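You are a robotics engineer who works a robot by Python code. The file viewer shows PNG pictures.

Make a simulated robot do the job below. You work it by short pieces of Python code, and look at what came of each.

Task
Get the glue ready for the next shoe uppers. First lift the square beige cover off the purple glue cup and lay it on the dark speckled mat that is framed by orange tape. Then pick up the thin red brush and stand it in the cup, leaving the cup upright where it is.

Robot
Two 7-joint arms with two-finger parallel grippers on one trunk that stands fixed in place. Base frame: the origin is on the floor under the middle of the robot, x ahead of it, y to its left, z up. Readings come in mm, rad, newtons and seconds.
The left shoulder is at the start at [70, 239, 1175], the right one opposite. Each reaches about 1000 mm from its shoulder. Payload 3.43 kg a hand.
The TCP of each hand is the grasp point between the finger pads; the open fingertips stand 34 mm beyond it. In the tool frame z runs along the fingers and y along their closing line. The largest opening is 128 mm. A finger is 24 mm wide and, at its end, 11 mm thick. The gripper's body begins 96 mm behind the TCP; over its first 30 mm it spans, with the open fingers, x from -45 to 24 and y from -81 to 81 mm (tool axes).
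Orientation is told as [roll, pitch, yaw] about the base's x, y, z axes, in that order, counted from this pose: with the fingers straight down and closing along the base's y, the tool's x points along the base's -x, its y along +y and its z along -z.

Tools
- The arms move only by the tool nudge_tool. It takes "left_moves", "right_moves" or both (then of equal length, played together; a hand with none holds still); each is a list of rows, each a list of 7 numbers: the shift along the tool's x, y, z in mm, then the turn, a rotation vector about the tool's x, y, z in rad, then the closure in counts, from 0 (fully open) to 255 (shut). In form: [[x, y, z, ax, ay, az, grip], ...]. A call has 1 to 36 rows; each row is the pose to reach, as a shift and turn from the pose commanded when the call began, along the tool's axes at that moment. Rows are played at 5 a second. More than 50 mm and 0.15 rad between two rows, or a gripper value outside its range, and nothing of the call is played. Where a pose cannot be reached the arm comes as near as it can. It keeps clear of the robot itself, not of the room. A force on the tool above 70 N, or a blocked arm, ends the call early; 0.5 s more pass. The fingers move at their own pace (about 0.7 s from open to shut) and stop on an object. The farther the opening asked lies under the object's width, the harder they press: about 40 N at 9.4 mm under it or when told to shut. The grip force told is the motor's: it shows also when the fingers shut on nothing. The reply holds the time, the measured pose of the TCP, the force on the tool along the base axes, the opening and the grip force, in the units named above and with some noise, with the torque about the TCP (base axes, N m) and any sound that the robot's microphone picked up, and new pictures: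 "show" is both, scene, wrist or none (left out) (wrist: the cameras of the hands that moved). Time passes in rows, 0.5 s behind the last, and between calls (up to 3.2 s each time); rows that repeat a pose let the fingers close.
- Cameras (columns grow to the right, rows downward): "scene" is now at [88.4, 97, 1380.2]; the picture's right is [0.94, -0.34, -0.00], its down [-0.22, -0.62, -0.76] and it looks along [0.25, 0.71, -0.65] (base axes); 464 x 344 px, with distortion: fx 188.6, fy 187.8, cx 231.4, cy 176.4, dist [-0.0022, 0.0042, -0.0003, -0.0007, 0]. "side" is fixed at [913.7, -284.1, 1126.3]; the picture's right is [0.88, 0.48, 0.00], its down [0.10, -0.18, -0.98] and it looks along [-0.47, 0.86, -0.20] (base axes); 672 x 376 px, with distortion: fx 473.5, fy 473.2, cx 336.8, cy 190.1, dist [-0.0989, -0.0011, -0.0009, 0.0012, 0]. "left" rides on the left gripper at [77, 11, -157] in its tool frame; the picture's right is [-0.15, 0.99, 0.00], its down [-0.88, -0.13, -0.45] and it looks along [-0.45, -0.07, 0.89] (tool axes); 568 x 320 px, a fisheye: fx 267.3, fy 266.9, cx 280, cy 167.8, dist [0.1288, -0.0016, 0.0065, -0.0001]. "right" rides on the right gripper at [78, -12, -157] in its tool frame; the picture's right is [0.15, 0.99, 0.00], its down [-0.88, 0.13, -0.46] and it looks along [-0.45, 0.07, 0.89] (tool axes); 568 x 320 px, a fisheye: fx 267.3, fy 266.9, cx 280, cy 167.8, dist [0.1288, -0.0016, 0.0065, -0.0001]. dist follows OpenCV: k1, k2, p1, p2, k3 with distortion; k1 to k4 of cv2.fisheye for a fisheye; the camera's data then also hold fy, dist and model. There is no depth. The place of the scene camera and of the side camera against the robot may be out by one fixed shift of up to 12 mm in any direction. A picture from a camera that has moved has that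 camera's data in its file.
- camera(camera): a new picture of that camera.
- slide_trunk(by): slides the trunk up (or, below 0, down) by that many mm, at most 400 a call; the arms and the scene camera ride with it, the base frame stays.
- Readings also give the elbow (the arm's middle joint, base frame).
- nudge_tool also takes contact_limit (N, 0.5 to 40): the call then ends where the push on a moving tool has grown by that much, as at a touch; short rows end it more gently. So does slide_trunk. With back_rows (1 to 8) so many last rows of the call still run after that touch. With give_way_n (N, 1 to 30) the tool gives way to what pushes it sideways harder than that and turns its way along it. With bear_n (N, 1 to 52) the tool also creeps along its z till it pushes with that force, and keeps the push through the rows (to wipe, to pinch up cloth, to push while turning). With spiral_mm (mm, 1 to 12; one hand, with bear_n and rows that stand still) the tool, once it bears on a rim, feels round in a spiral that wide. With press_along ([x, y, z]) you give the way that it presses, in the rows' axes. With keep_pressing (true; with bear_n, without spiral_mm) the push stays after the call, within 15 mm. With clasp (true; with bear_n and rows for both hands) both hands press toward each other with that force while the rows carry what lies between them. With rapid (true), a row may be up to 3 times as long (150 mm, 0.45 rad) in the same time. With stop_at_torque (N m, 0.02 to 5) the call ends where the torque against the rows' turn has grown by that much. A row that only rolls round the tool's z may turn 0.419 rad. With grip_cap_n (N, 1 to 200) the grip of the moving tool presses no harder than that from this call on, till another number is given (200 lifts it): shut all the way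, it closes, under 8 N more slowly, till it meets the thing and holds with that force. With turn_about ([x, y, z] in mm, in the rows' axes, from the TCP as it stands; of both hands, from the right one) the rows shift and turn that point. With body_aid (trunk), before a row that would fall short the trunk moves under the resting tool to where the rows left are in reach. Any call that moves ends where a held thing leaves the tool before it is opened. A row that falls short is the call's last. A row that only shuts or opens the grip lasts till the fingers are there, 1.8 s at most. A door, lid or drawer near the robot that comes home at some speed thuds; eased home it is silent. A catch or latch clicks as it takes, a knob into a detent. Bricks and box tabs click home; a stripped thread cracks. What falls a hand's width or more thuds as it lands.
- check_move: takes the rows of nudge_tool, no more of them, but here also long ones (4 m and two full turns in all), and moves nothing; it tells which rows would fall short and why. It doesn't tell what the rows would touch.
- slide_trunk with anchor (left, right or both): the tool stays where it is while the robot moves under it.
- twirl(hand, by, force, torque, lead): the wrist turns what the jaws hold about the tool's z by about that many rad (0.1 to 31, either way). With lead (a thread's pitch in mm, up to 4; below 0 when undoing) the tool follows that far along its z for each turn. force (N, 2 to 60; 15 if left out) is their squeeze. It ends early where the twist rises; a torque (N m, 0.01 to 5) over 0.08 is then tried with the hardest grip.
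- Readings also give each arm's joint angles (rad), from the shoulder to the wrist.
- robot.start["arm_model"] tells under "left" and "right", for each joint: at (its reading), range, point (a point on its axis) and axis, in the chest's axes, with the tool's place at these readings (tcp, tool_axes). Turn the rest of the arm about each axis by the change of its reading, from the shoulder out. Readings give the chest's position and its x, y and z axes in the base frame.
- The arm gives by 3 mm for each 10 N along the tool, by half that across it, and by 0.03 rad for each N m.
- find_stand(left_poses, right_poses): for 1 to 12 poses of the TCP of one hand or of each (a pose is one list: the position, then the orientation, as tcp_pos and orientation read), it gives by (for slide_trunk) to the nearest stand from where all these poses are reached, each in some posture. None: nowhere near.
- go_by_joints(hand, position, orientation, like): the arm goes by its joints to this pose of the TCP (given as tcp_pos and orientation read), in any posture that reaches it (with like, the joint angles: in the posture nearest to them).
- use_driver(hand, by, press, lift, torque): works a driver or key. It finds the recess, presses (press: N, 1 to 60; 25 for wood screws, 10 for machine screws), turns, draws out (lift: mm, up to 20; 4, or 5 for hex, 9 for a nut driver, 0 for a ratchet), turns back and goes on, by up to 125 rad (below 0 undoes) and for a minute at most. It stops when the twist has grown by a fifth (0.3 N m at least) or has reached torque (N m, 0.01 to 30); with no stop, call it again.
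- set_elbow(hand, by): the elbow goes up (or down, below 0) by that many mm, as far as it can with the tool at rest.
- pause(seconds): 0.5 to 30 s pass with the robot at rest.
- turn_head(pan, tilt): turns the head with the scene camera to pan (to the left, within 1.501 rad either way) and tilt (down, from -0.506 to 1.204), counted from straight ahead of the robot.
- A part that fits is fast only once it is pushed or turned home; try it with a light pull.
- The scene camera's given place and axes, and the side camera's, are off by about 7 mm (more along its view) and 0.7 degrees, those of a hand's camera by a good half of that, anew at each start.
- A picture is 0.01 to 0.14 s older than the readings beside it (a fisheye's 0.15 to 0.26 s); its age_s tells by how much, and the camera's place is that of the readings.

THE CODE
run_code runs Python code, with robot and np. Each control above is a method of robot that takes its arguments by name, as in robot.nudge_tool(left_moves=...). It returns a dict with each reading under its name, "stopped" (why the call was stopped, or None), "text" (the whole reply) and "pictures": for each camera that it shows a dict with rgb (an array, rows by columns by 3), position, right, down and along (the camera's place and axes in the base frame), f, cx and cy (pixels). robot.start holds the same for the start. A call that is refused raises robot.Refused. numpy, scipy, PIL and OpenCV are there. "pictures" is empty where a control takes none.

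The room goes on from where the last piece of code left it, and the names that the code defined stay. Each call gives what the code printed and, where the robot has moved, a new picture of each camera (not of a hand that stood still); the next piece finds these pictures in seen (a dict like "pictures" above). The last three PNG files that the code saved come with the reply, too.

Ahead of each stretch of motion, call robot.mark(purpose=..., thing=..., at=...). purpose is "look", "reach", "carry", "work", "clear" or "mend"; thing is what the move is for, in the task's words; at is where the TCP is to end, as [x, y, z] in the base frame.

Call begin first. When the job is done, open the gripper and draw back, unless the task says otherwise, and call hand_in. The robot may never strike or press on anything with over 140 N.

Request:
begin()

```text
The code runs in /workdir/runs/start0.
time_s: 0.0
left_tcp_pos: [413.4, 518.8, 1113.1]
left_orientation: [-0.001, 0.0, 0.0]
left_wrist_force: [1.1, 0.9, -0.4]
left_ft_torque: [-0.01, -0.01, 0.0]
left_grip_width: 127.9
left_gripper_force: 0.1
left_joint angles: [0.051, 1.951, 0.129, 2.007, 1.988, -1.567, 0.45]
left_elbow: [92.7, 637.2, 1341.5]
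right_tcp_pos: [628.5, 51.7, 1018.1]
right_orientation: [-0.001, 0.002, 0.001]
right_wrist_force: [-0.2, -1.2, 0.1]
right_ft_torque: [-0.01, -0.01, 0.0]
right_grip_width: 127.9
right_gripper_force: 0.1
right_joint angles: [1.564, 0.113, -1.332, 1.401, -1.621, 1.803, -1.862]
right_elbow: [499.5, -255.3, 1179.7]
trunk travel left (down, up): [-655.0, 285.0]
chest position: [5.2, 2.1, 1172.9]
chest axes: [[1.0, 0.0004, -0.0035], [-0.0004, 1.0, -0.0021], [0.0035, 0.0021, 1.0]]
head pan, tilt: [1.227, 0.71]
at 0 s; pictures: scene, right, left, side
```

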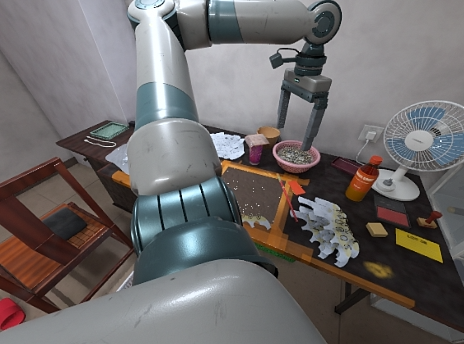

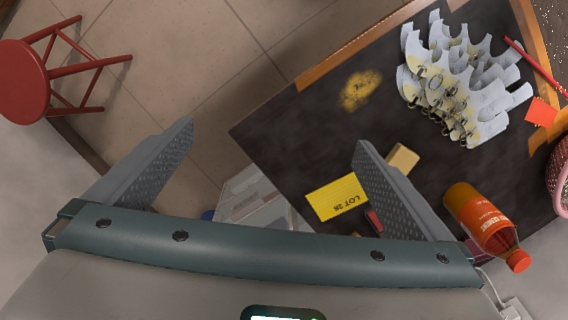

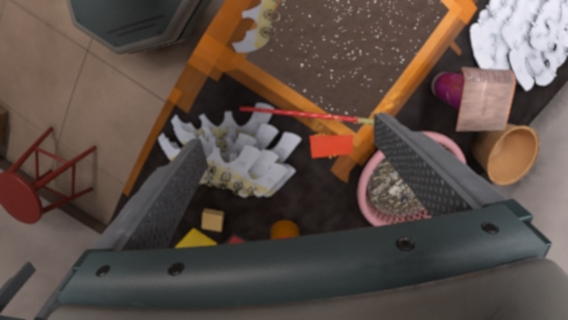

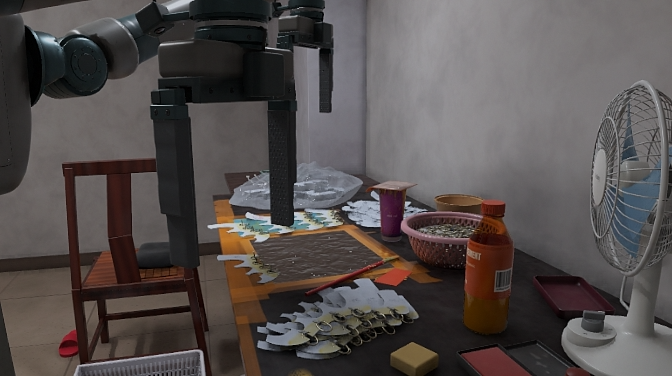

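```python
from PIL import Image
import cv2
S=robot.start
print(S.keys())
for k,p in S['pictures'].items():
    print(k,{a:b for a,b in p.items() if a!='rgb'})
print(S['arm_model'])
def crop(p,box,sc,name):
    im=Image.fromarray(p['rgb']).crop(box); im=im.resize((im.width*sc,im.height*sc),Image.BICUBIC); im.save(name)
P=S['pictures']
crop(P['scene'],(200,110,360,270),6,'a.png')
crop(P['left'],(220,0,568,220),4,'b.png')
crop(P['side'],(220,160,520,340),4,'c.png')
```

```text
dict_keys(['stopped', 'text', 'time_s', 'left_tcp_pos', 'left_orientation', 'left_wrist_force', 'left_ft_torque', 'left_grip_width', 'left_gripper_force', 'left_joint angles', 'left_elbow', 'right_tcp_pos', 'right_orientation', 'right_wrist_force', 'right_ft_torque', 'right_grip_width', 'right_gripper_force', 'right_joint angles', 'right_elbow', 'trunk travel left (down, up)', 'chest position', 'chest axes', 'head pan, tilt', 'pictures', 'arm_model'])
scene {'position': array([  88.4,   97. , 1380.2]), 'right': array([ 0.9417, -0.3365, -0.0026]), 'down': array([-0.222 , -0.6153, -0.7564]), 'along': array([ 0.253 ,  0.7129, -0.6541]), 'f': 188.6, 'cx': 231.4, 'cy': 176.4, 'fy': 187.8, 'dist': array([-0.0022,  0.0042, -0.0003, -0.0007,  0.    ]), 'model': 'radial', 'age_s': 0.05}
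right {'position': array([ 550.2,   39.3, 1173.8]), 'right': array([-1.467e-01,  9.892e-01, -6.000e-04]), 'down': array([0.881 , 0.131 , 0.4546]), 'along': array([ 0.4498,  0.0662, -0.8907]), 'f': 267.3, 'cx': 280.0, 'cy': 167.8, 'fy': 266.9, 'dist': array([ 1.288e-01, -1.600e-03,  6.500e-03, -1.000e-04]), 'model': 'fisheye', 'age_s': 0.173}
left {'position': array([ 336.1,  530.4, 1269.7]), 'right': array([ 0.146 ,  0.9892, -0.0011]), 'down': array([ 0.8816, -0.1296,  0.4538]), 'along': array([ 0.4488, -0.0673, -0.891 ]), 'f': 267.3, 'cx': 280.0, 'cy': 167.8, 'fy': 266.9, 'dist': array([ 1.288e-01, -1.600e-03,  6.500e-03, -1.000e-04]), 'model': 'fisheye', 'age_s': 0.165}
side {'position': array([ 913.7, -284.1, 1126.3]), 'right': array([0.8774, 0.4797, 0.    ]), 'down': array([ 0.0976, -0.1785, -0.9791]), 'along': array([-0.4697,  0.8591, -0.2034]), 'f': 473.5, 'cx': 336.8, 'cy': 190.1, 'fy': 473.2, 'dist': array([-0.0989, -0.0011, -0.0009,  0.0012,  0.    ]), 'model': 'radial', 'age_s': 0.066}
{'left': {'at': [0.05131, 1.95075, 0.12898, 2.00695, 1.98863, -1.56661, 0.45117], 'range': [[-1.15192, 2.96706], [-0.40143, 2.56563], [-2.56563, 2.56563], [0.03491, 2.51327], [-2.86234, 2.86234], [-2.00713, 2.00713], [-3.00197, 3.00197]], 'point': [[65.9, 160.8, 0.9], [65.9, 237.0, 1.1], [63.3, 356.2, 48.9], [89.3, 632.9, 166.2], [199.2, 612.8, 179.6], [405.2, 513.1, 179.7], [405.6, 513.3, 124.7]], 'axis': [[0.0, -1.0, -0.0021], [0.9985, -0.0001, 0.0548], [0.0203, -0.9279, -0.3723], [0.1789, 0.3697, -0.9118], [-0.9002, 0.4355, 0.0], [-0.4355, -0.9002, -0.0054], [-0.0062, -0.003, 1.0]], 'slides': [False, False, False, False, False, False, False], 'tcp': [406.7, 513.8, -56.3], 'tool_axes': [[-1.0, -0.0005, -0.0062], [-0.0005, 1.0, 0.003], [0.0062, 0.003, -1.0]]}, 'right': {'at': [1.56416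, 0.1138, -1.33151, 1.40063, -1.62071, 1.80293, -1.86209], 'range': [[-1.15192, 2.96706], [-0.40143, 2.56563], [-2.56563, 2.56563], [0.03491, 2.51327], [-2.86234, 2.86234], [-2.00713, 2.00713], [-3.00197, 3.00197]], 'point': [[65.9, -165.8, 0.2], [65.9, -241.9, 0.1], [193.6, -256.5, -0.3], [495.1, -259.1, 6.4], [556.4, -167.7, 30.3], [619.9, 45.5, 84.0], [620.2, 45.7, 29.0]], 'axis': [[0.0, -1.0, -0.0021], [-0.0031, 0.0021, -1.0], [0.9935, -0.1135, -0.0033], [-0.0239, -0.2375, 0.9711], [0.2776, 0.9316, 0.2347], [-0.958, 0.2867, -0.0048], [0.006, 0.0032, -1.0]], 'slides': [False, False, False, False, False, False, False], 'tcp': [621.3, 46.3, -152.0], 'tool_axes': [[-1.0, -0.0005, -0.006], [-0.0005, 1.0, 0.0032], [0.006, 0.0032, -1.0]]}}
at 0 s; pictures: a.png, b.png, c.png
```

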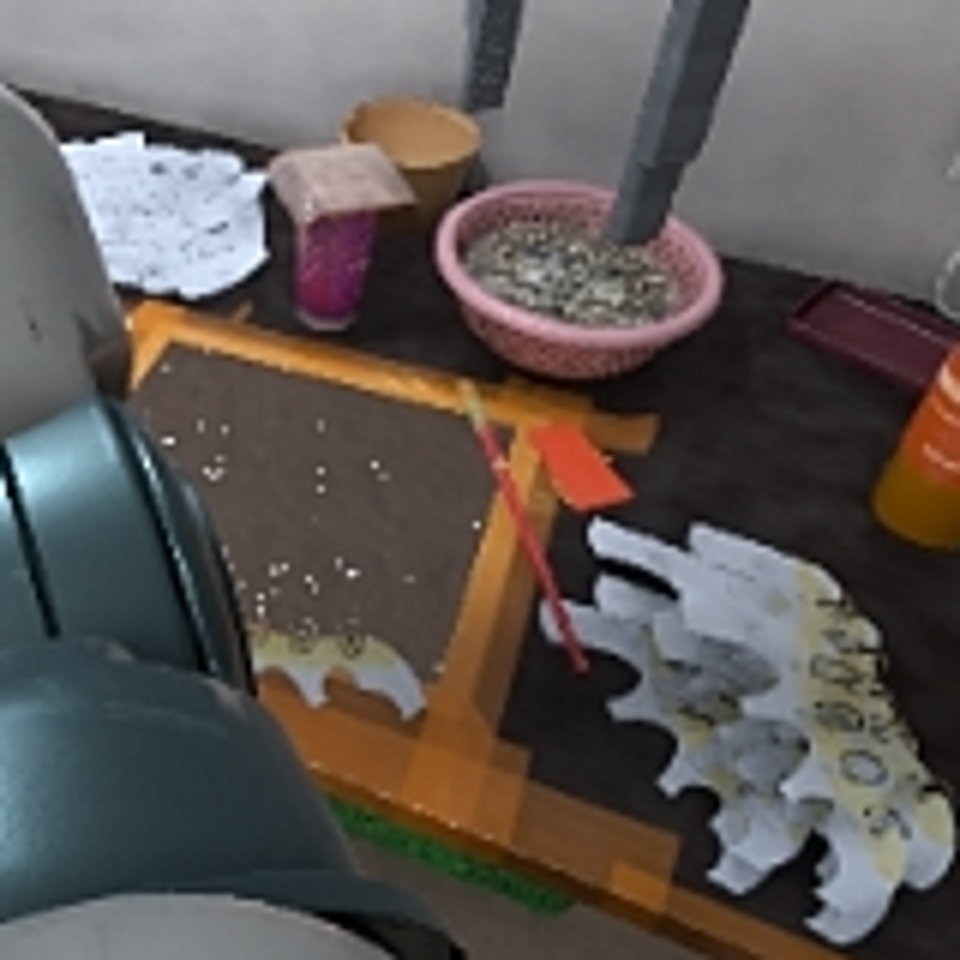

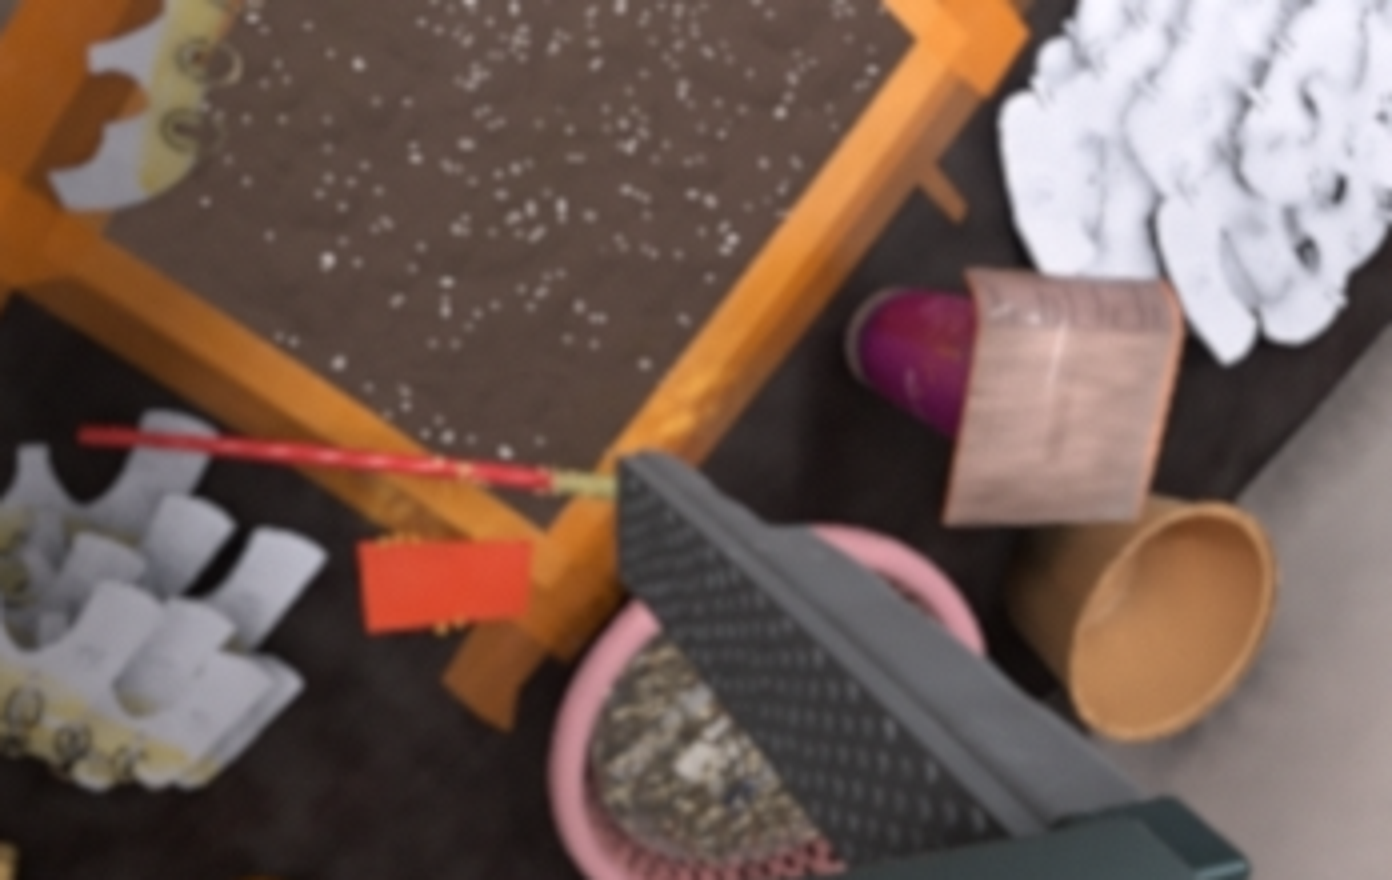

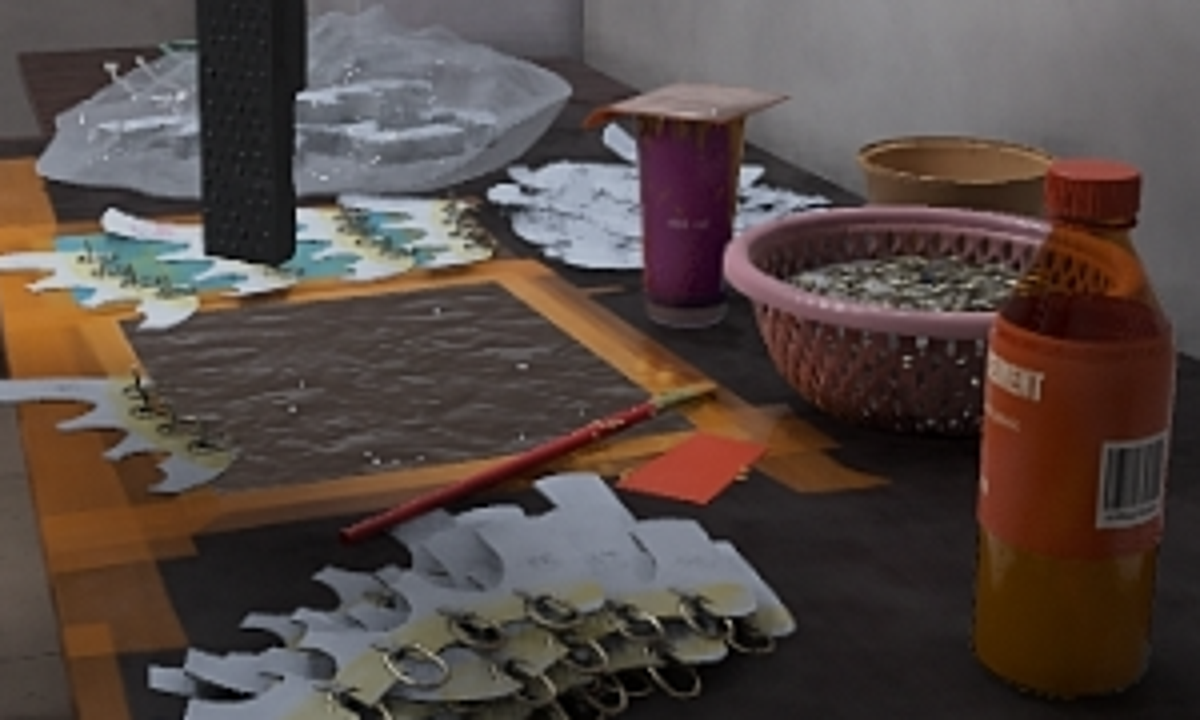

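```python
def Kmat(p): return np.array([[p['f'],0,p['cx']],[0,p['fy'],p['cy']],[0,0,1.]])
def Rc(p): return np.array([p['right'],p['down'],p['along']]).T
def ray(p,u,v):
    pt=np.array([[[u,v]]],float)
    if p['model']=='fisheye': n=cv2.fisheye.undistortPoints(pt,Kmat(p),np.array(p['dist']))
    else: n=cv2.undistortPoints(pt,Kmat(p),np.array(p['dist']))
    d=Rc(p)@np.array([n[0,0,0],n[0,0,1],1]); return np.array(p['position']),d/np.linalg.norm(d)
def proj(p,X):
    X=np.atleast_2d(np.array(X,float)); c=(X-p['position'])@Rc(p)
    if p['model']=='fisheye': uv,_=cv2.fisheye.projectPoints(c[None],np.zeros(3),np.zeros(3),Kmat(p),np.array(p['dist']))
    else: uv,_=cv2.projectPoints(c,np.zeros(3),np.zeros(3),Kmat(p),np.array(p['dist']))
    return uv.reshape(-1,2)
def tri(obs):
    A=np.zeros((3,3));b=np.zeros(3);rs=[]
    for p,u,v in obs:
        o,d=ray(p,u,v);M=np.eye(3)-np.outer(d,d);A+=M;b+=M@o;rs.append((o,M))
    X=np.linalg.solve(A,b); return X.round(1),[round(float(np.linalg.norm(M@(X-o))),1) for o,M in rs]
def onz(p,u,v,z):
    o,d=ray(p,u,v); return (o+d*(z-o[2])/d[2]).round(1)
sc=lambda x,y:(P['scene'],200+(x+.5)/6-.5,110+(y+.5)/6-.5)
le=lambda x,y:(P['left'],220+(x+.5)/4-.5,(y+.5)/4-.5)
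si=lambda x,y:(P['side'],220+(x+.5)/4-.5,160+(y+.5)/4-.5)
print('brush end',tri([sc(583,670),le(80,435),si(343,537)]))
print('ferrule',tri([sc(481,426),le(553,481),si(652,407)]))
print('tip',tri([sc(465,382),si(717,387)]))
print('card',tri([sc(578,512),le(358,544),si(618,487)]))
print('card',tri([sc(636,496),le(369,633),si(706,504)]))
print('card',tri([sc(578,426),le(529,614),si(768,446)]))
print('card',tri([sc(530,430),le(531,541),si(699,433)]))
print('mat far corner',tri([sc(172,342),le(913,38),si(495,281)]))
print('mat near corner',tri([sc(516,428),le(545,532),si(692,428)]))
print('mat near2',tri([le(103,229),si(220,491)]))
print('cover A',tri([sc(416,201),le(945,524),si(722,121)]))
print('cover B',tri([sc(378,145),le(1141,518),si(790,97)]))
print('cover C',tri([sc(272,160),le(1177,283),si(675,85)]))
print('cover D',tri([sc(303,222),le(966,268),si(586,125)]))
crop(P['side'],(360,170,430,250),14,'a.png')
crop(P['scene'],(235,120,290,172),18,'b.png')
crop(P['right'],(468,0,568,150),7,'c.png')
```

```text
brush end (array([463.4, 427.1, 756. ]), [15.5, 10.7, 8.6])
ferrule (array([521.6, 658.2, 757.6]), [16.8, 12.6, 8.1])
tip (array([545.4, 702.7, 761.1]), [10.5, 10.5])
card (array([545.9, 556.4, 749.7]), [16.8, 13.4, 6.5])
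card (array([596.2, 555.8, 750.6]), [17.2, 13.1, 7.3])
card (array([598.1, 640.8, 752.3]), [19.1, 15.6, 7.1])
card (array([556.4, 645. , 753.1]), [19.6, 15.1, 8.8])
mat far corner (array([321.9, 845.8, 758.8]), [16.9, 13.6, 11.8])
mat near corner (array([550.1, 652.5, 752.2]), [17.7, 13.0, 9.2])
mat near2 (array([359.5, 459.9, 739.4]), [0.1, 0.1])
cover A (array([509.5, 784.4, 899.6]), [16.7, 12.7, 8.3])
cover B (array([519.6, 880. , 900.4]), [19.8, 16.6, 9.4])
cover C (array([427.4, 890.7, 896.3]), [18.4, 19.8, 7.6])
cover D (array([413.6, 791.6, 890.4]), [20.1, 15.2, 12.0])
at 0 s; pictures: a.png, b.png, c.png
```

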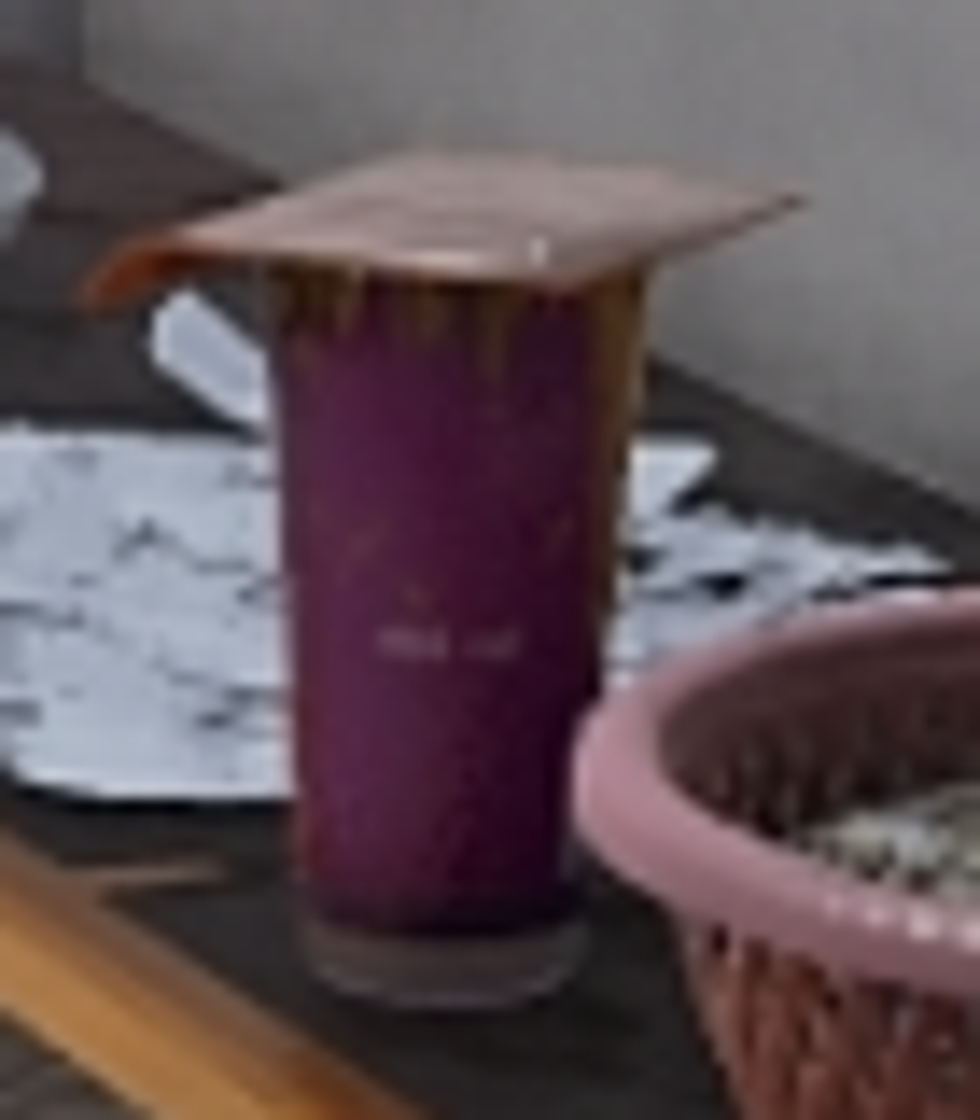

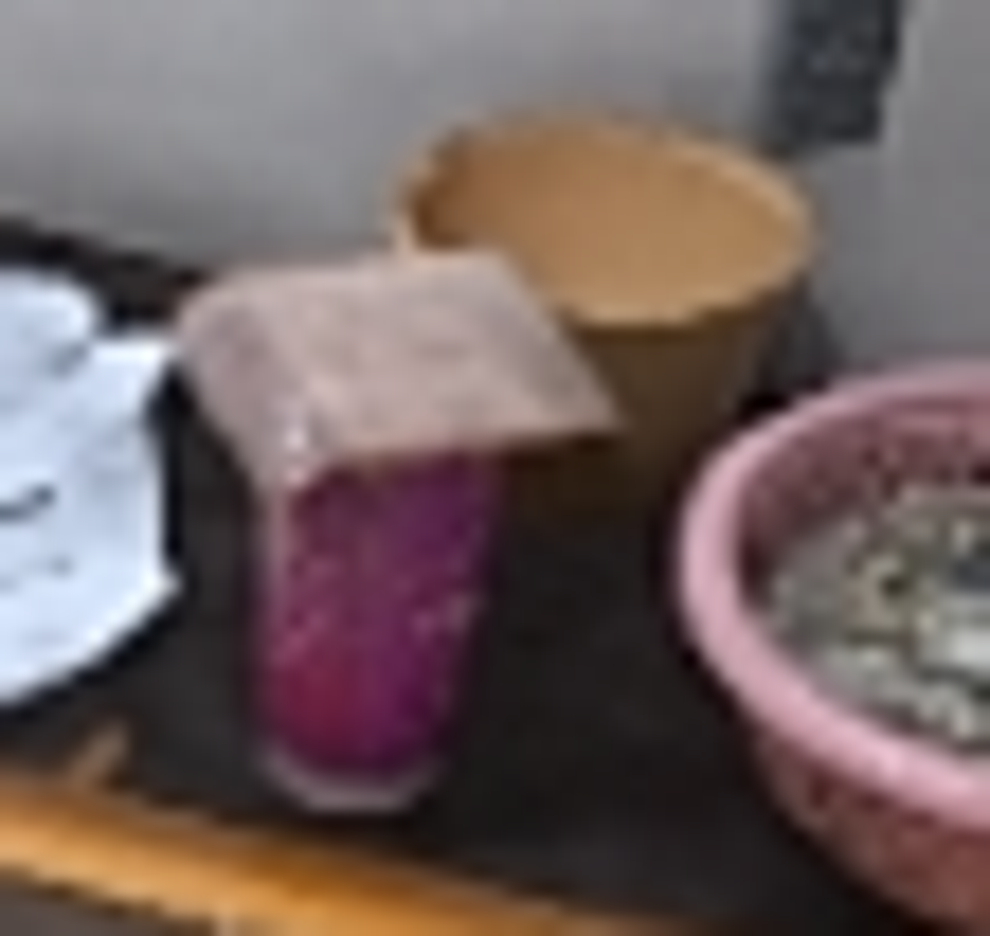

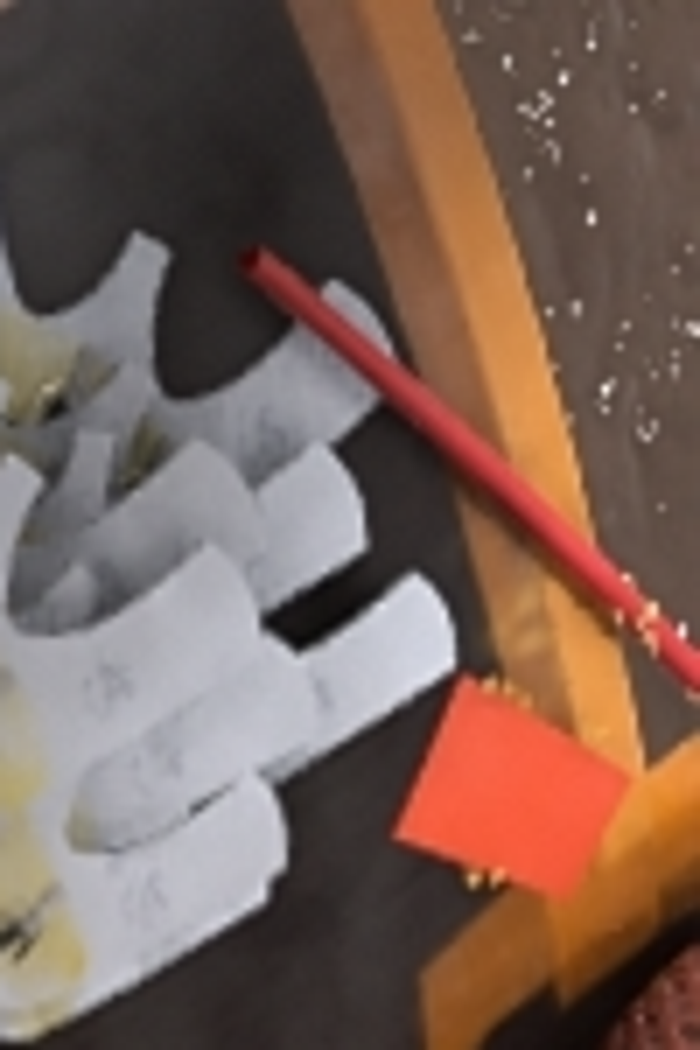

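```python
from scipy.spatial.transform import Rotation as Rot
from scipy.optimize import least_squares
for k in P: P[k]['name']=k
ri=lambda x,y:(P['right'],468+(x+.5)/7-.5,(y+.5)/7-.5)
si2=lambda x,y:(P['side'],360+(x+.5)/14-.5,170+(y+.5)/14-.5)
sc2=lambda x,y:(P['scene'],235+(x+.5)/18-.5,120+(y+.5)/18-.5)
OBS={
'bend':[sc(583,670),le(80,435),si(346,537),ri(250,260)],
'ferr':[sc(481,426),le(553,481),si(652,407)],
'btip':[sc(465,382),si(717,387)],
'c1':[sc(578,512),le(358,544),si(618,487),ri(461,672)],
'c2':[sc(636,496),le(369,633),si(706,504),ri(391,838)],
'c3':[sc(578,426),le(529,614),si(768,446),ri(568,902)],
'c4':[sc(530,430),le(531,541),si(699,433),ri(636,780)],
'm1':[sc(172,342),le(913,38),si(495,281)],
'm2':[sc(516,428),le(545,532),si(692,428),ri(645,770)],
'm3':[le(103,229),si(220,491)],
'A':[sc2(622,428),le(945,524),si2(562,285)],
'B':[sc2(497,253),le(1141,518),si2(805,201)],
'D':[sc2(275,505),le(966,268),si2(85,300)],
'tab':[sc2(120,735),le(962,215),si(622,289)],
'tab2':[sc(657,415),le(508,730),si(890,482)],
}
def adj(p,x):
    q=dict(p);R=Rc(p);R2=R@Rot.from_rotvec(x[3:6]).as_matrix()
    q['position']=p['position']+R@x[:3];q['right'],q['down'],q['along']=R2.T;return q
CN=['scene','side','left','right']
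SIG={'scene':[8,8,10,.012,.012,.012],'side':[8,8,10,.012,.012,.012],'left':[2.5,2.5,3.5,.006,.006,.006],'right':[2.5,2.5,3.5,.006,.006,.006]}
def BA(OBS,KNOWN=[],flat=[],verbose=True):
    names=list(OBS);X0=np.array([tri(OBS[n])[0] for n in names])
    def res(v):
        cs={c:v[6*i:6*i+6]*SIG[c] for i,c in enumerate(CN)};X=v[24:].reshape(-1,3);r=list(v[:24])
        for n,x in zip(names,X):
            for p,u,w in OBS[n]: r+=list((proj(adj(p,cs[p['name']]),x)[0]-[u,w])/0.5)
        for (p,u,w),x,s in KNOWN: r+=list((proj(adj(p,cs[p['name']]),x)[0]-[u,w])/s)
        if flat:
            z=np.array([X[names.index(n),2] for n in flat]); r+=list((z-z.mean())/1.)
        return np.array(r)
    s=least_squares(res,np.r_[np.zeros(24),X0.ravel()],loss='soft_l1',f_scale=2)
    cs={c:s.x[6*i:6*i+6]*SIG[c] for i,c in enumerate(CN)};X=dict(zip(names,s.x[24:].reshape(-1,3)))
    sd=np.sqrt(np.diag(np.linalg.inv(s.jac.T@s.jac)))[24:].reshape(-1,3)
    if verbose:
        for c in cs: print(c,cs[c][:3].round(1),np.degrees(cs[c][3:]).round(2))
        for n,e in zip(names,sd): print(n,X[n].round(1),e.round(1),[round(float(np.linalg.norm(proj(adj(p,cs[p['name']]),X[n])[0]-[u,w])),1) for p,u,w in OBS[n]])
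        for (p,u,w),x,s_ in KNOWN: print('known',p['name'],(proj(adj(p,cs[p['name']]),x)[0]-[u,w]).round(1))
    return cs,X
FLAT=['c1','c2','c3','c4','m1','m2','m3','tab','tab2']
cs,X=BA(OBS,flat=FLAT)
R0=np.diag([-1.,1,-1])
def Rtool(o): return Rot.from_euler('xyz',o).as_matrix()@R0
def tips(pos,o,w):
    R=Rtool(o);return np.array([np.array(pos)+R@np.array([x,s*(w/2+t),34]) for s in(-1,1) for t in (0,11) for x in(-12,12)])
from PIL import ImageDraw
def ov(p,box,s,pts,name,lines=[]):
    im=Image.fromarray(p['rgb']).crop(box); im=im.resize((im.width*s,im.height*s),Image.BICUBIC);d=ImageDraw.Draw(im)
    f=lambda Q:[(((u-box[0])+.5)*s-.5,((v-box[1])+.5)*s-.5) for u,v in proj(p,Q)]
    if len(pts):
        for i,(x,y) in enumerate(f(pts)): d.ellipse([x-3,y-3,x+3,y+3],outline='lime');d.text((x+4,y),str(i),fill='yellow')
    for L in lines: d.line(f(L),fill='cyan')
    im.save(name);return im
TL=tips(S['left_tcp_pos'],S['left_orientation'],128);TR=tips(S['right_tcp_pos'],S['right_orientation'],128)
ov(P['left'],(140,90,440,220),5,TL,'a.png')
ov(P['side'],(140,70,360,280),5,np.r_[TL,TR],'b.png')
ov(P['scene'],(260,90,340,160),12,TL,'c.png')
```

```text
scene [-7.4 12.3 -4.8] [-0.52 -1.24 -0.42]
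side [-3.5  3.3 -5.1] [-0.09  0.21  0.13]
left [-0.1  0.3  3.5] [ 0.03 -0.31  0.  ]
right [ 1.3  1.2 -3.8] [-0.1   0.54  0.18]
bend [457.2 427.1 741.7] [2.9 3.4 5. ] [0.5, 0.1, 0.3, 0.2]
ferr [515.4 663.2 740.9] [3.3 4.8 5.3] [0.4, 0.2, 0.2]
btip [532.4 723.8 736.6] [3.6 6.2 5.5] [0.1, 0.1]
c1 [538.8 559.5 735. ] [3.2 4.2 5.2] [0.1, 0.3, 0.9, 0.5]
c2 [590.2 559.3 735.2] [3.3 4.2 5.2] [0.1, 0.3, 0.2, 0.4]
c3 [592.  648.  735.5] [3.5 4.8 5.2] [0.9, 0.3, 0.4, 0.1]
c4 [549.6 651.6 735.7] [3.4 4.8 5.2] [0.6, 0.3, 0.2, 0.6]
m1 [310.  860.9 735.2] [3.8 6.8 5.3] [0.1, 0.1, 0.2]
m2 [544.7 658.2 735. ] [3.4 4.8 5.2] [0.2, 0.4, 0.8, 0.6]
m3 [360.5 456.7 735. ] [3.  3.6 5.1] [0.0, 0.1]
A [503.8 793.8 884. ] [3.4 5.6 4.5] [0.5, 0.3, 0.2]
B [513.  897.7 882. ] [3.6 6.9 4.6] [0.4, 0.1, 0.1]
D [404.  803.8 869.1] [3.2 5.8 4.6] [0.6, 0.4, 0.5]
tab [397.4 890.9 735. ] [3.7 7.2 5.3] [0.2, 0.3, 0.5]
tab2 [664.7 634.3 734.6] [3.8 4.8 5.2] [0.1, 0.1, 0.2]
at 0 s; pictures: a.png, b.png, c.png
```

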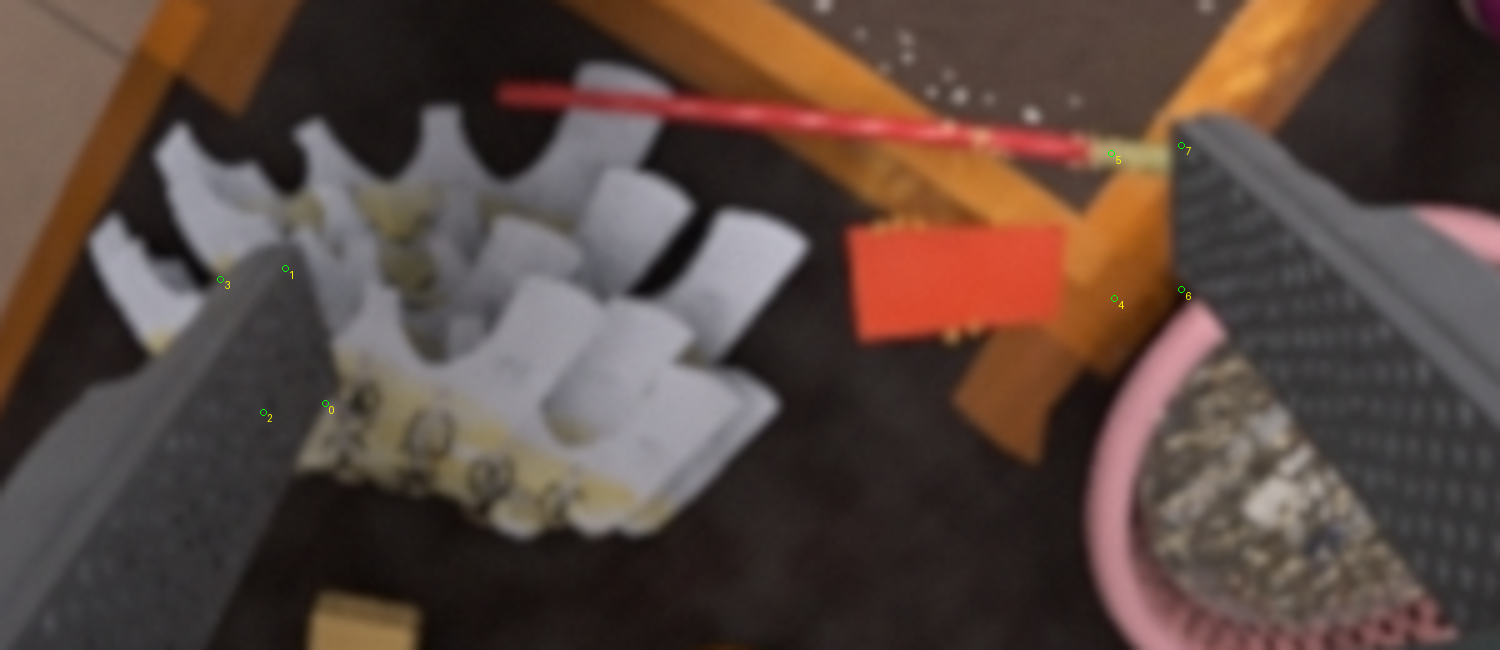

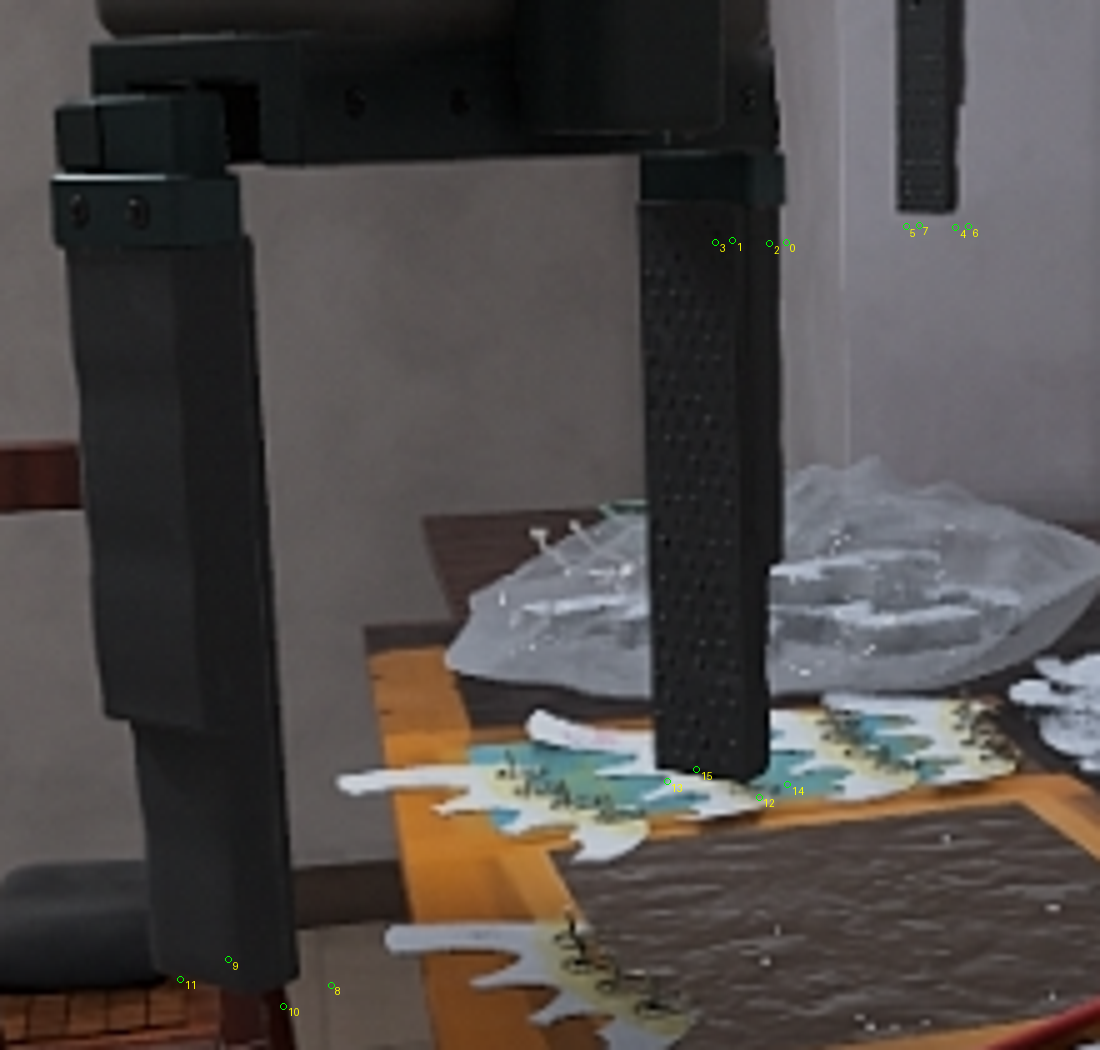

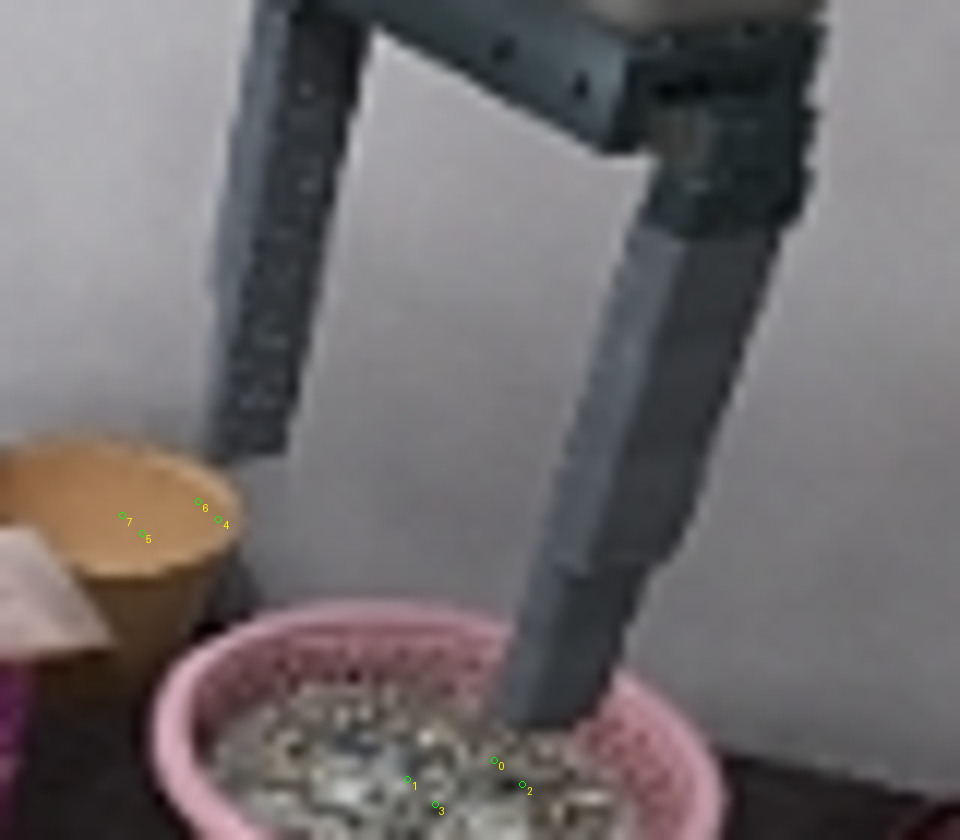

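```python
def mk(p,box,s): return lambda x,y:(p,box[0]+(x+.5)/s-.5,box[1]+(y+.5)/s-.5)
a=mk(P['left'],(140,90),5);b=mk(P['side'],(140,70),5);c=mk(P['scene'],(260,90),12)
KN=[(b(897,211),TL[5],.7),(b(947,213),TL[4],.7),(b(656,768),TR[13],1.5),(b(746,783),TR[12],1.5),(b(299,975),TR[8],2),(b(258,993),TR[10],2),(b(155,968),TR[11],2),
(c(287,452),TL[4],.7),(c(222,464),TL[5],.7),(c(530,733),TL[3],.7),(c(604,712),TL[2],.7),(c(497,706),TL[1],.7),
(a(1172,124),TL[5],5),(a(1172,272),TL[4],5),(a(296,243),TL[1],5),(a(337,378),TL[0],5)]
cs,X=BA(OBS,KN,flat=FLAT)
A=lambda p:adj(p,cs[p['name']])
ov(A(P['left']),(140,90,440,220),5,TL,'a.png')
ov(A(P['right']),(140,90,440,220),5,TR,'b.png')
print('cup base',tri([(A(p),u,v) for p,u,v in [si2(447,960),sc2(347,745),le(897,343)]]))
print('C',tri([(A(p),u,v) for p,u,v in [sc2(170,335),le(1163,279)]]))
for z in(880,885,890):print([onz(A(P['left']),*le(*q)[1:],z) for q in[(945,524),(1141,518),(1183,330),(975,320)]])
```

```text
Traceback (most recent call last):
  File "code4", line 4, in <module>
    KN=[(b(897,211),TL[5],.7),(b(947,213),TL[4],.7),(b(656,768),TR[13],1.5),(b(746,783),TR[12],1.5),(b(299,975),TR[8],2),(b(258,993),TR[10],2),(b(155,968),TR[11],2),
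                                                                ~~^^^^
IndexError: index 13 is out of bounds for axis 0 with size 8
at 0 s; pictures: none, as the robot has not moved
```

```python
KN=[(b(897,211),TL[5],.7),(b(947,213),TL[4],.7),(b(656,768),TR[5],1.5),(b(746,783),TR[4],1.5),(b(299,975),TR[0],2),(b(258,993),TR[2],2),(b(155,968),TR[3],2),
(c(287,452),TL[4],.7),(c(222,464),TL[5],.7),(c(530,733),TL[3],.7),(c(604,712),TL[2],.7),(c(497,706),TL[1],.7),
(a(1172,124),TL[5],5),(a(1172,272),TL[4],5),(a(296,243),TL[1],5),(a(337,378),TL[0],5)]
cs,X=BA(OBS,KN,flat=FLAT)
A=lambda p:adj(p,cs[p['name']])
ov(A(P['left']),(140,90,440,220),5,TL,'a.png')
ov(A(P['right']),(140,90,440,220),5,TR,'b.png')
print('cup base',tri([(A(p),u,v) for p,u,v in [si2(447,960),sc2(347,745),le(897,343)]]))
print('C',tri([(A(p),u,v) for p,u,v in [sc2(170,335),le(1163,279)]]))
for z in(880,885,890):print([onz(A(P['left']),*le(*q)[1:],z) for q in[(945,524),(1141,518),(1183,330),(975,320)]])
```

```text
scene [-10.3  13.    3.6] [-0.55 -0.68 -0.61]
side [2.9 2.1 4.6] [-0.18 -0.02  0.26]
left [-1.9  1.7  9.2] [-0.14 -0.3  -0.06]
right [ 2.9  2.2 -2.1] [-0.16  0.51  0.21]
bend [460.6 426.  744.5] [1.6 2.1 1.9] [0.6, 0.2, 0.2, 0.3]
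ferr [518.1 658.9 743.5] [1.8 2.7 2.3] [0.5, 0.2, 0.2]
btip [534.7 718.3 739.3] [2.2 4.2 2.7] [0.1, 0.0]
c1 [541.3 556.6 737.8] [1.7 2.4 2.1] [0.1, 0.4, 1.1, 0.5]
c2 [592.1 556.5 738.1] [1.7 2.5 2.1] [0.1, 0.2, 0.2, 0.4]
c3 [593.8 643.9 738.3] [1.8 2.8 2.2] [1.0, 0.3, 0.4, 0.1]
c4 [551.9 647.5 738.5] [1.8 2.7 2.2] [0.6, 0.4, 0.2, 0.7]
m1 [315.1 853.2 738. ] [2.4 3.8 2.3] [0.1, 0.1, 0.1]
m2 [547.1 654.  737.8] [1.8 2.8 2.2] [0.2, 0.4, 0.8, 0.6]
m3 [365.4 455.2 738.1] [1.8 2.2 2. ] [0.1, 0.1]
A [506.3 788.3 884.1] [1.6 3.  2. ] [0.5, 0.3, 0.2]
B [515.2 890.8 882.1] [1.8 3.9 2.3] [0.3, 0.2, 0.2]
D [407.6 797.8 869.5] [1.8 3.2 2.2] [0.6, 0.5, 0.6]
tab [401.2 883.  737.7] [2.2 4.  2.3] [0.1, 0.4, 0.7]
tab2 [665.6 630.4 737.5] [2.  2.9 2.2] [0.0, 0.1, 0.3]
known side [0.1 0.3]
known side [0.1 0.1]
known side [-0.7 -0.1]
known side [-0.2 -0.2]
known side [ 2.  -0.5]
known side [0.5 0.1]
known side [ 0.4 -0.2]
known scene [ 0.7 -0.1]
known scene [-0.3  0. ]
known scene [-0.8 -0.1]
known scene [0.4 0.1]
known scene [-0.4  0.1]
known left [-4.2  0.8]
known left [-3.9  1.7]
known left [-1.9  1.1]
known left [-1.7  2.3]
cup base (array([463.8, 849.6, 739. ]), [2.4, 3.2, 2.0])
C (array([415.2, 893.5, 870.9]), [0.2, 0.2])
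[array([508.6, 791.4, 880. ]), array([516.4, 893.3, 880. ]), array([434.7, 899.4, 880. ]), array([425.4, 795.7, 880. ])]
[array([506.4, 788. , 885. ]), array([514.1, 888.5, 885. ]), array([433.5, 894.5, 885. ]), array([424.3, 792.2, 885. ])]
[array([504.2, 784.5, 890. ]), array([511.9, 883.7, 890. ]), array([432.2, 889.7, 890. ]), array([423.2, 788.7, 890. ])]
at 0 s; pictures: a.png, b.png
```

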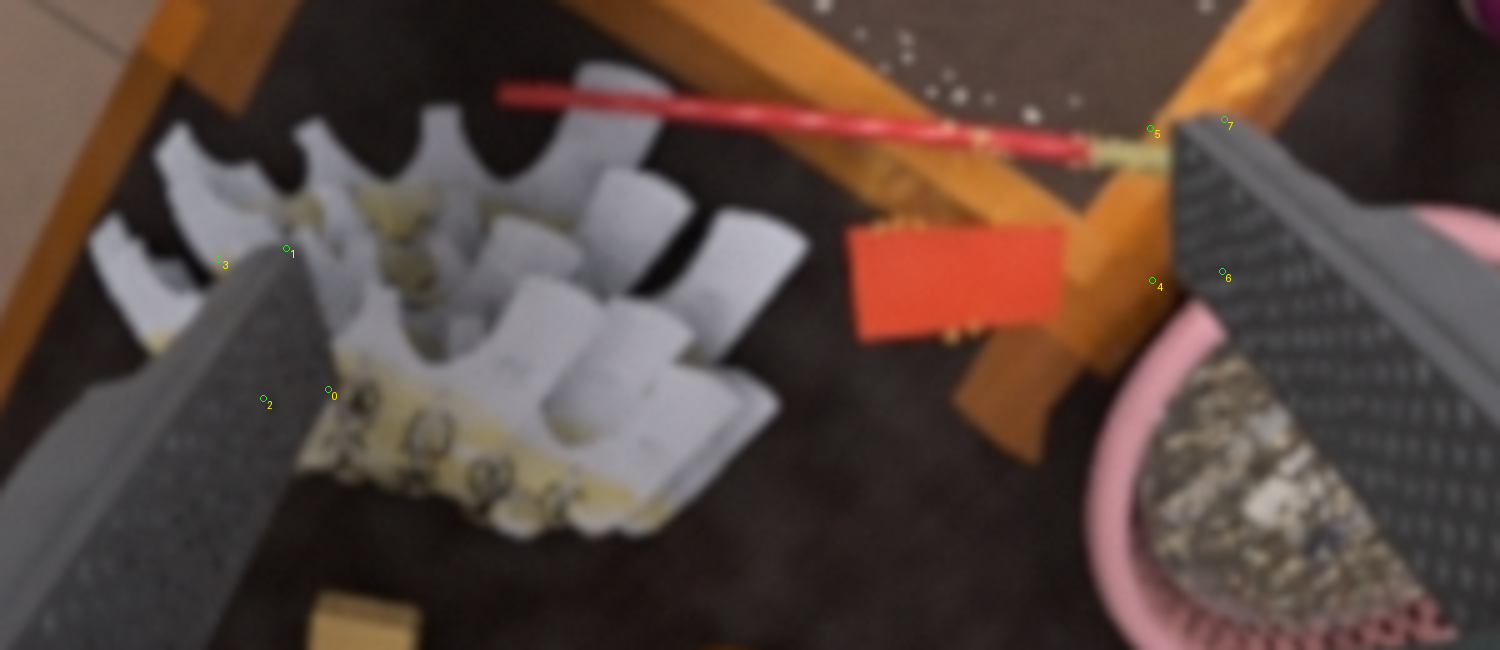

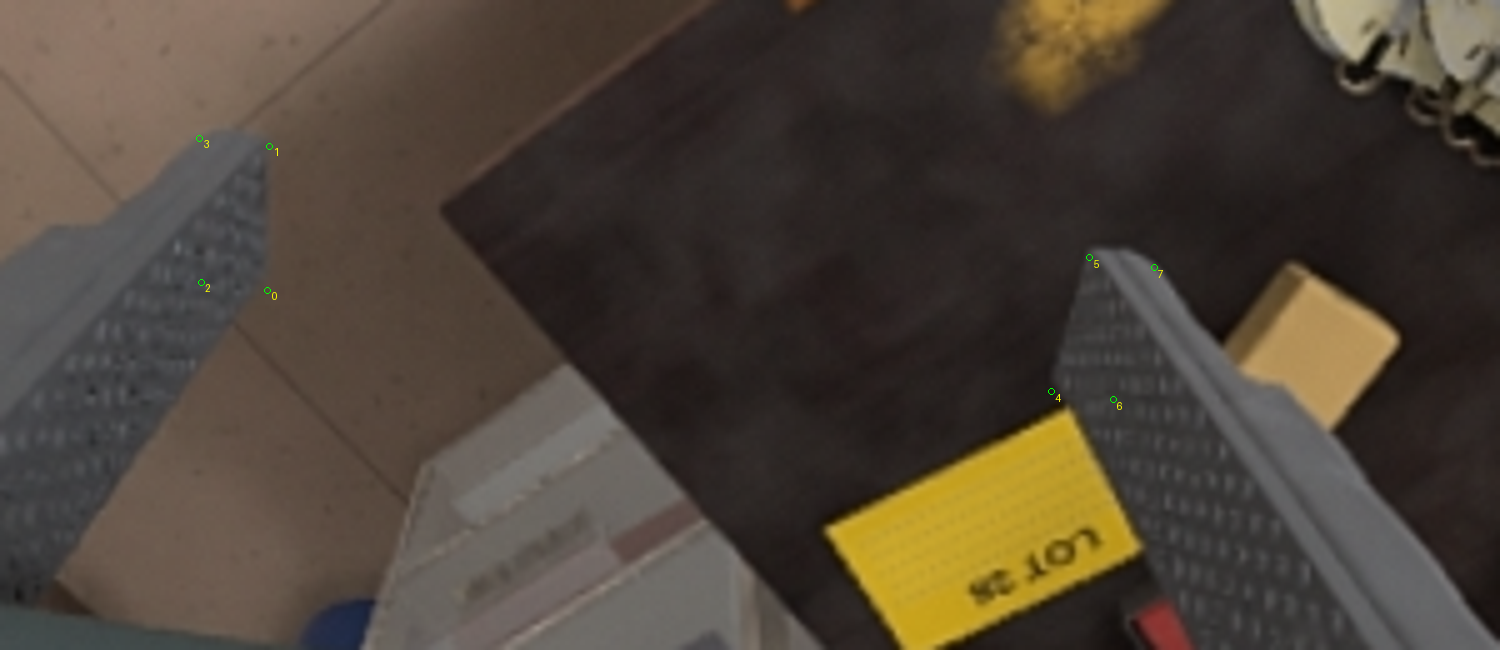

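```python
from scipy.spatial.transform import Slerp
from scipy.interpolate import CubicSpline, PchipInterpolator
L0=A(P['left'])
w1,w2=onz(L0,*le(1240,495)[1:],738),onz(L0,*le(1390,327)[1:],738);print('wall',w1,w2)
n=np.array([w2[1]-w1[1],w1[0]-w2[0]]);n/=np.linalg.norm(n);print(n,(w1[:2]-[464,846])@n)
print('upper on mat',[onz(L0,*le(*q)[1:],740) for q in[(240,60),(215,135),(150,195)]])
print('m4',onz(A(P['side']),*si(120,321)[1:],738))
cmd={'p':np.array(S['left_tcp_pos']),'R':Rtool([0,0,0]),'g':0.}
def plan(wps,vmax=40,wmax=.12,nmin=3,hold=0,start=None):
    st=start or cmd
    ps=[st['p']]+[np.array(w[0],float) for w in wps];Rs=[st['R']]+[w[1] for w in wps];gs=[st['g']]+[w[2] for w in wps]
    rv=np.array([Rot.from_matrix(st['R'].T@R).as_rotvec() for R in Rs])
    t=np.r_[0,np.cumsum([max(np.linalg.norm(ps[i+1]-ps[i])/vmax,Rot.from_matrix(Rs[i].T@Rs[i+1]).magnitude()/wmax,1e-3) for i in range(len(wps))])]
    f=PchipInterpolator(t,np.c_[np.array(ps),rv,gs])
    N=max(nmin,int(np.ceil(t[-1])))
    while True:
        k=np.arange(N)+.5;v=np.minimum(1,np.minimum(k,N-k)/2.5);s=np.cumsum(v)/v.sum()*t[-1]
        Q=f(np.r_[0,s]);r=Rot.from_rotvec(Q[:,3:6])
        if np.linalg.norm(np.diff(Q[:,:3],axis=0),axis=1).max()<=vmax*1.15 and (r[:-1].inv()*r[1:]).magnitude().max()<=wmax*1.15:break
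        N+=1
    rows=[list(map(float,np.r_[st['R'].T@(q[:3]-st['p']),q[3:6],np.clip(q[6],0,255)])) for q in Q[1:]]
    return rows+[rows[-1]]*hold
def rep(r):
    print({k:r[k] for k in r if k.startswith('left') or k in('stopped','time_s','chest position')})
def go(wps,vmax=40,wmax=.12,nmin=3,hold=0,**kw):
    rows=plan(wps,vmax,wmax,nmin,hold);r=robot.nudge_tool(left_moves=rows,**kw)
    if r['stopped']: cmd.update(p=np.array(r['left_tcp_pos']),R=Rtool(r['left_orientation']),g=wps[-1][2])
    else: cmd.update(p=np.array(wps[-1][0],float),R=wps[-1][1],g=wps[-1][2])
    print(len(rows),'rows');print('\n'.join(l for l in r['text'].split('\n') if not l.startswith('right')));return r
rad=np.radians
Rcov=Rtool([0,0,rad(-5)])
print(robot.check_move(left_moves=plan([([464,841,990],Rcov,0),([464,841,908],Rcov,0)]))['text'])
print(robot.find_stand(left_poses=[[464,841,908,0,0,rad(-5)],[350,680,776,0,0,rad(-5)],[485,525,773,0,0,rad(-104)],[440,848,1100,0,rad(-78),0],[460,848,945,0,rad(-72),0]])['text'])
```

```text
wall [ 573.8 1106.3  738. ] [ 473.6 1210.   738. ]
[0.71913853 0.69486673] 259.83522131900384
upper on mat [array([300.1, 529.8, 740. ]), array([331.3, 513.6, 740. ]), array([353.4, 479.7, 740. ])]
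m4 [139.2 655.8 738. ]
every row is in reach
by: 0.0
at 0 s; pictures: scene, side
```

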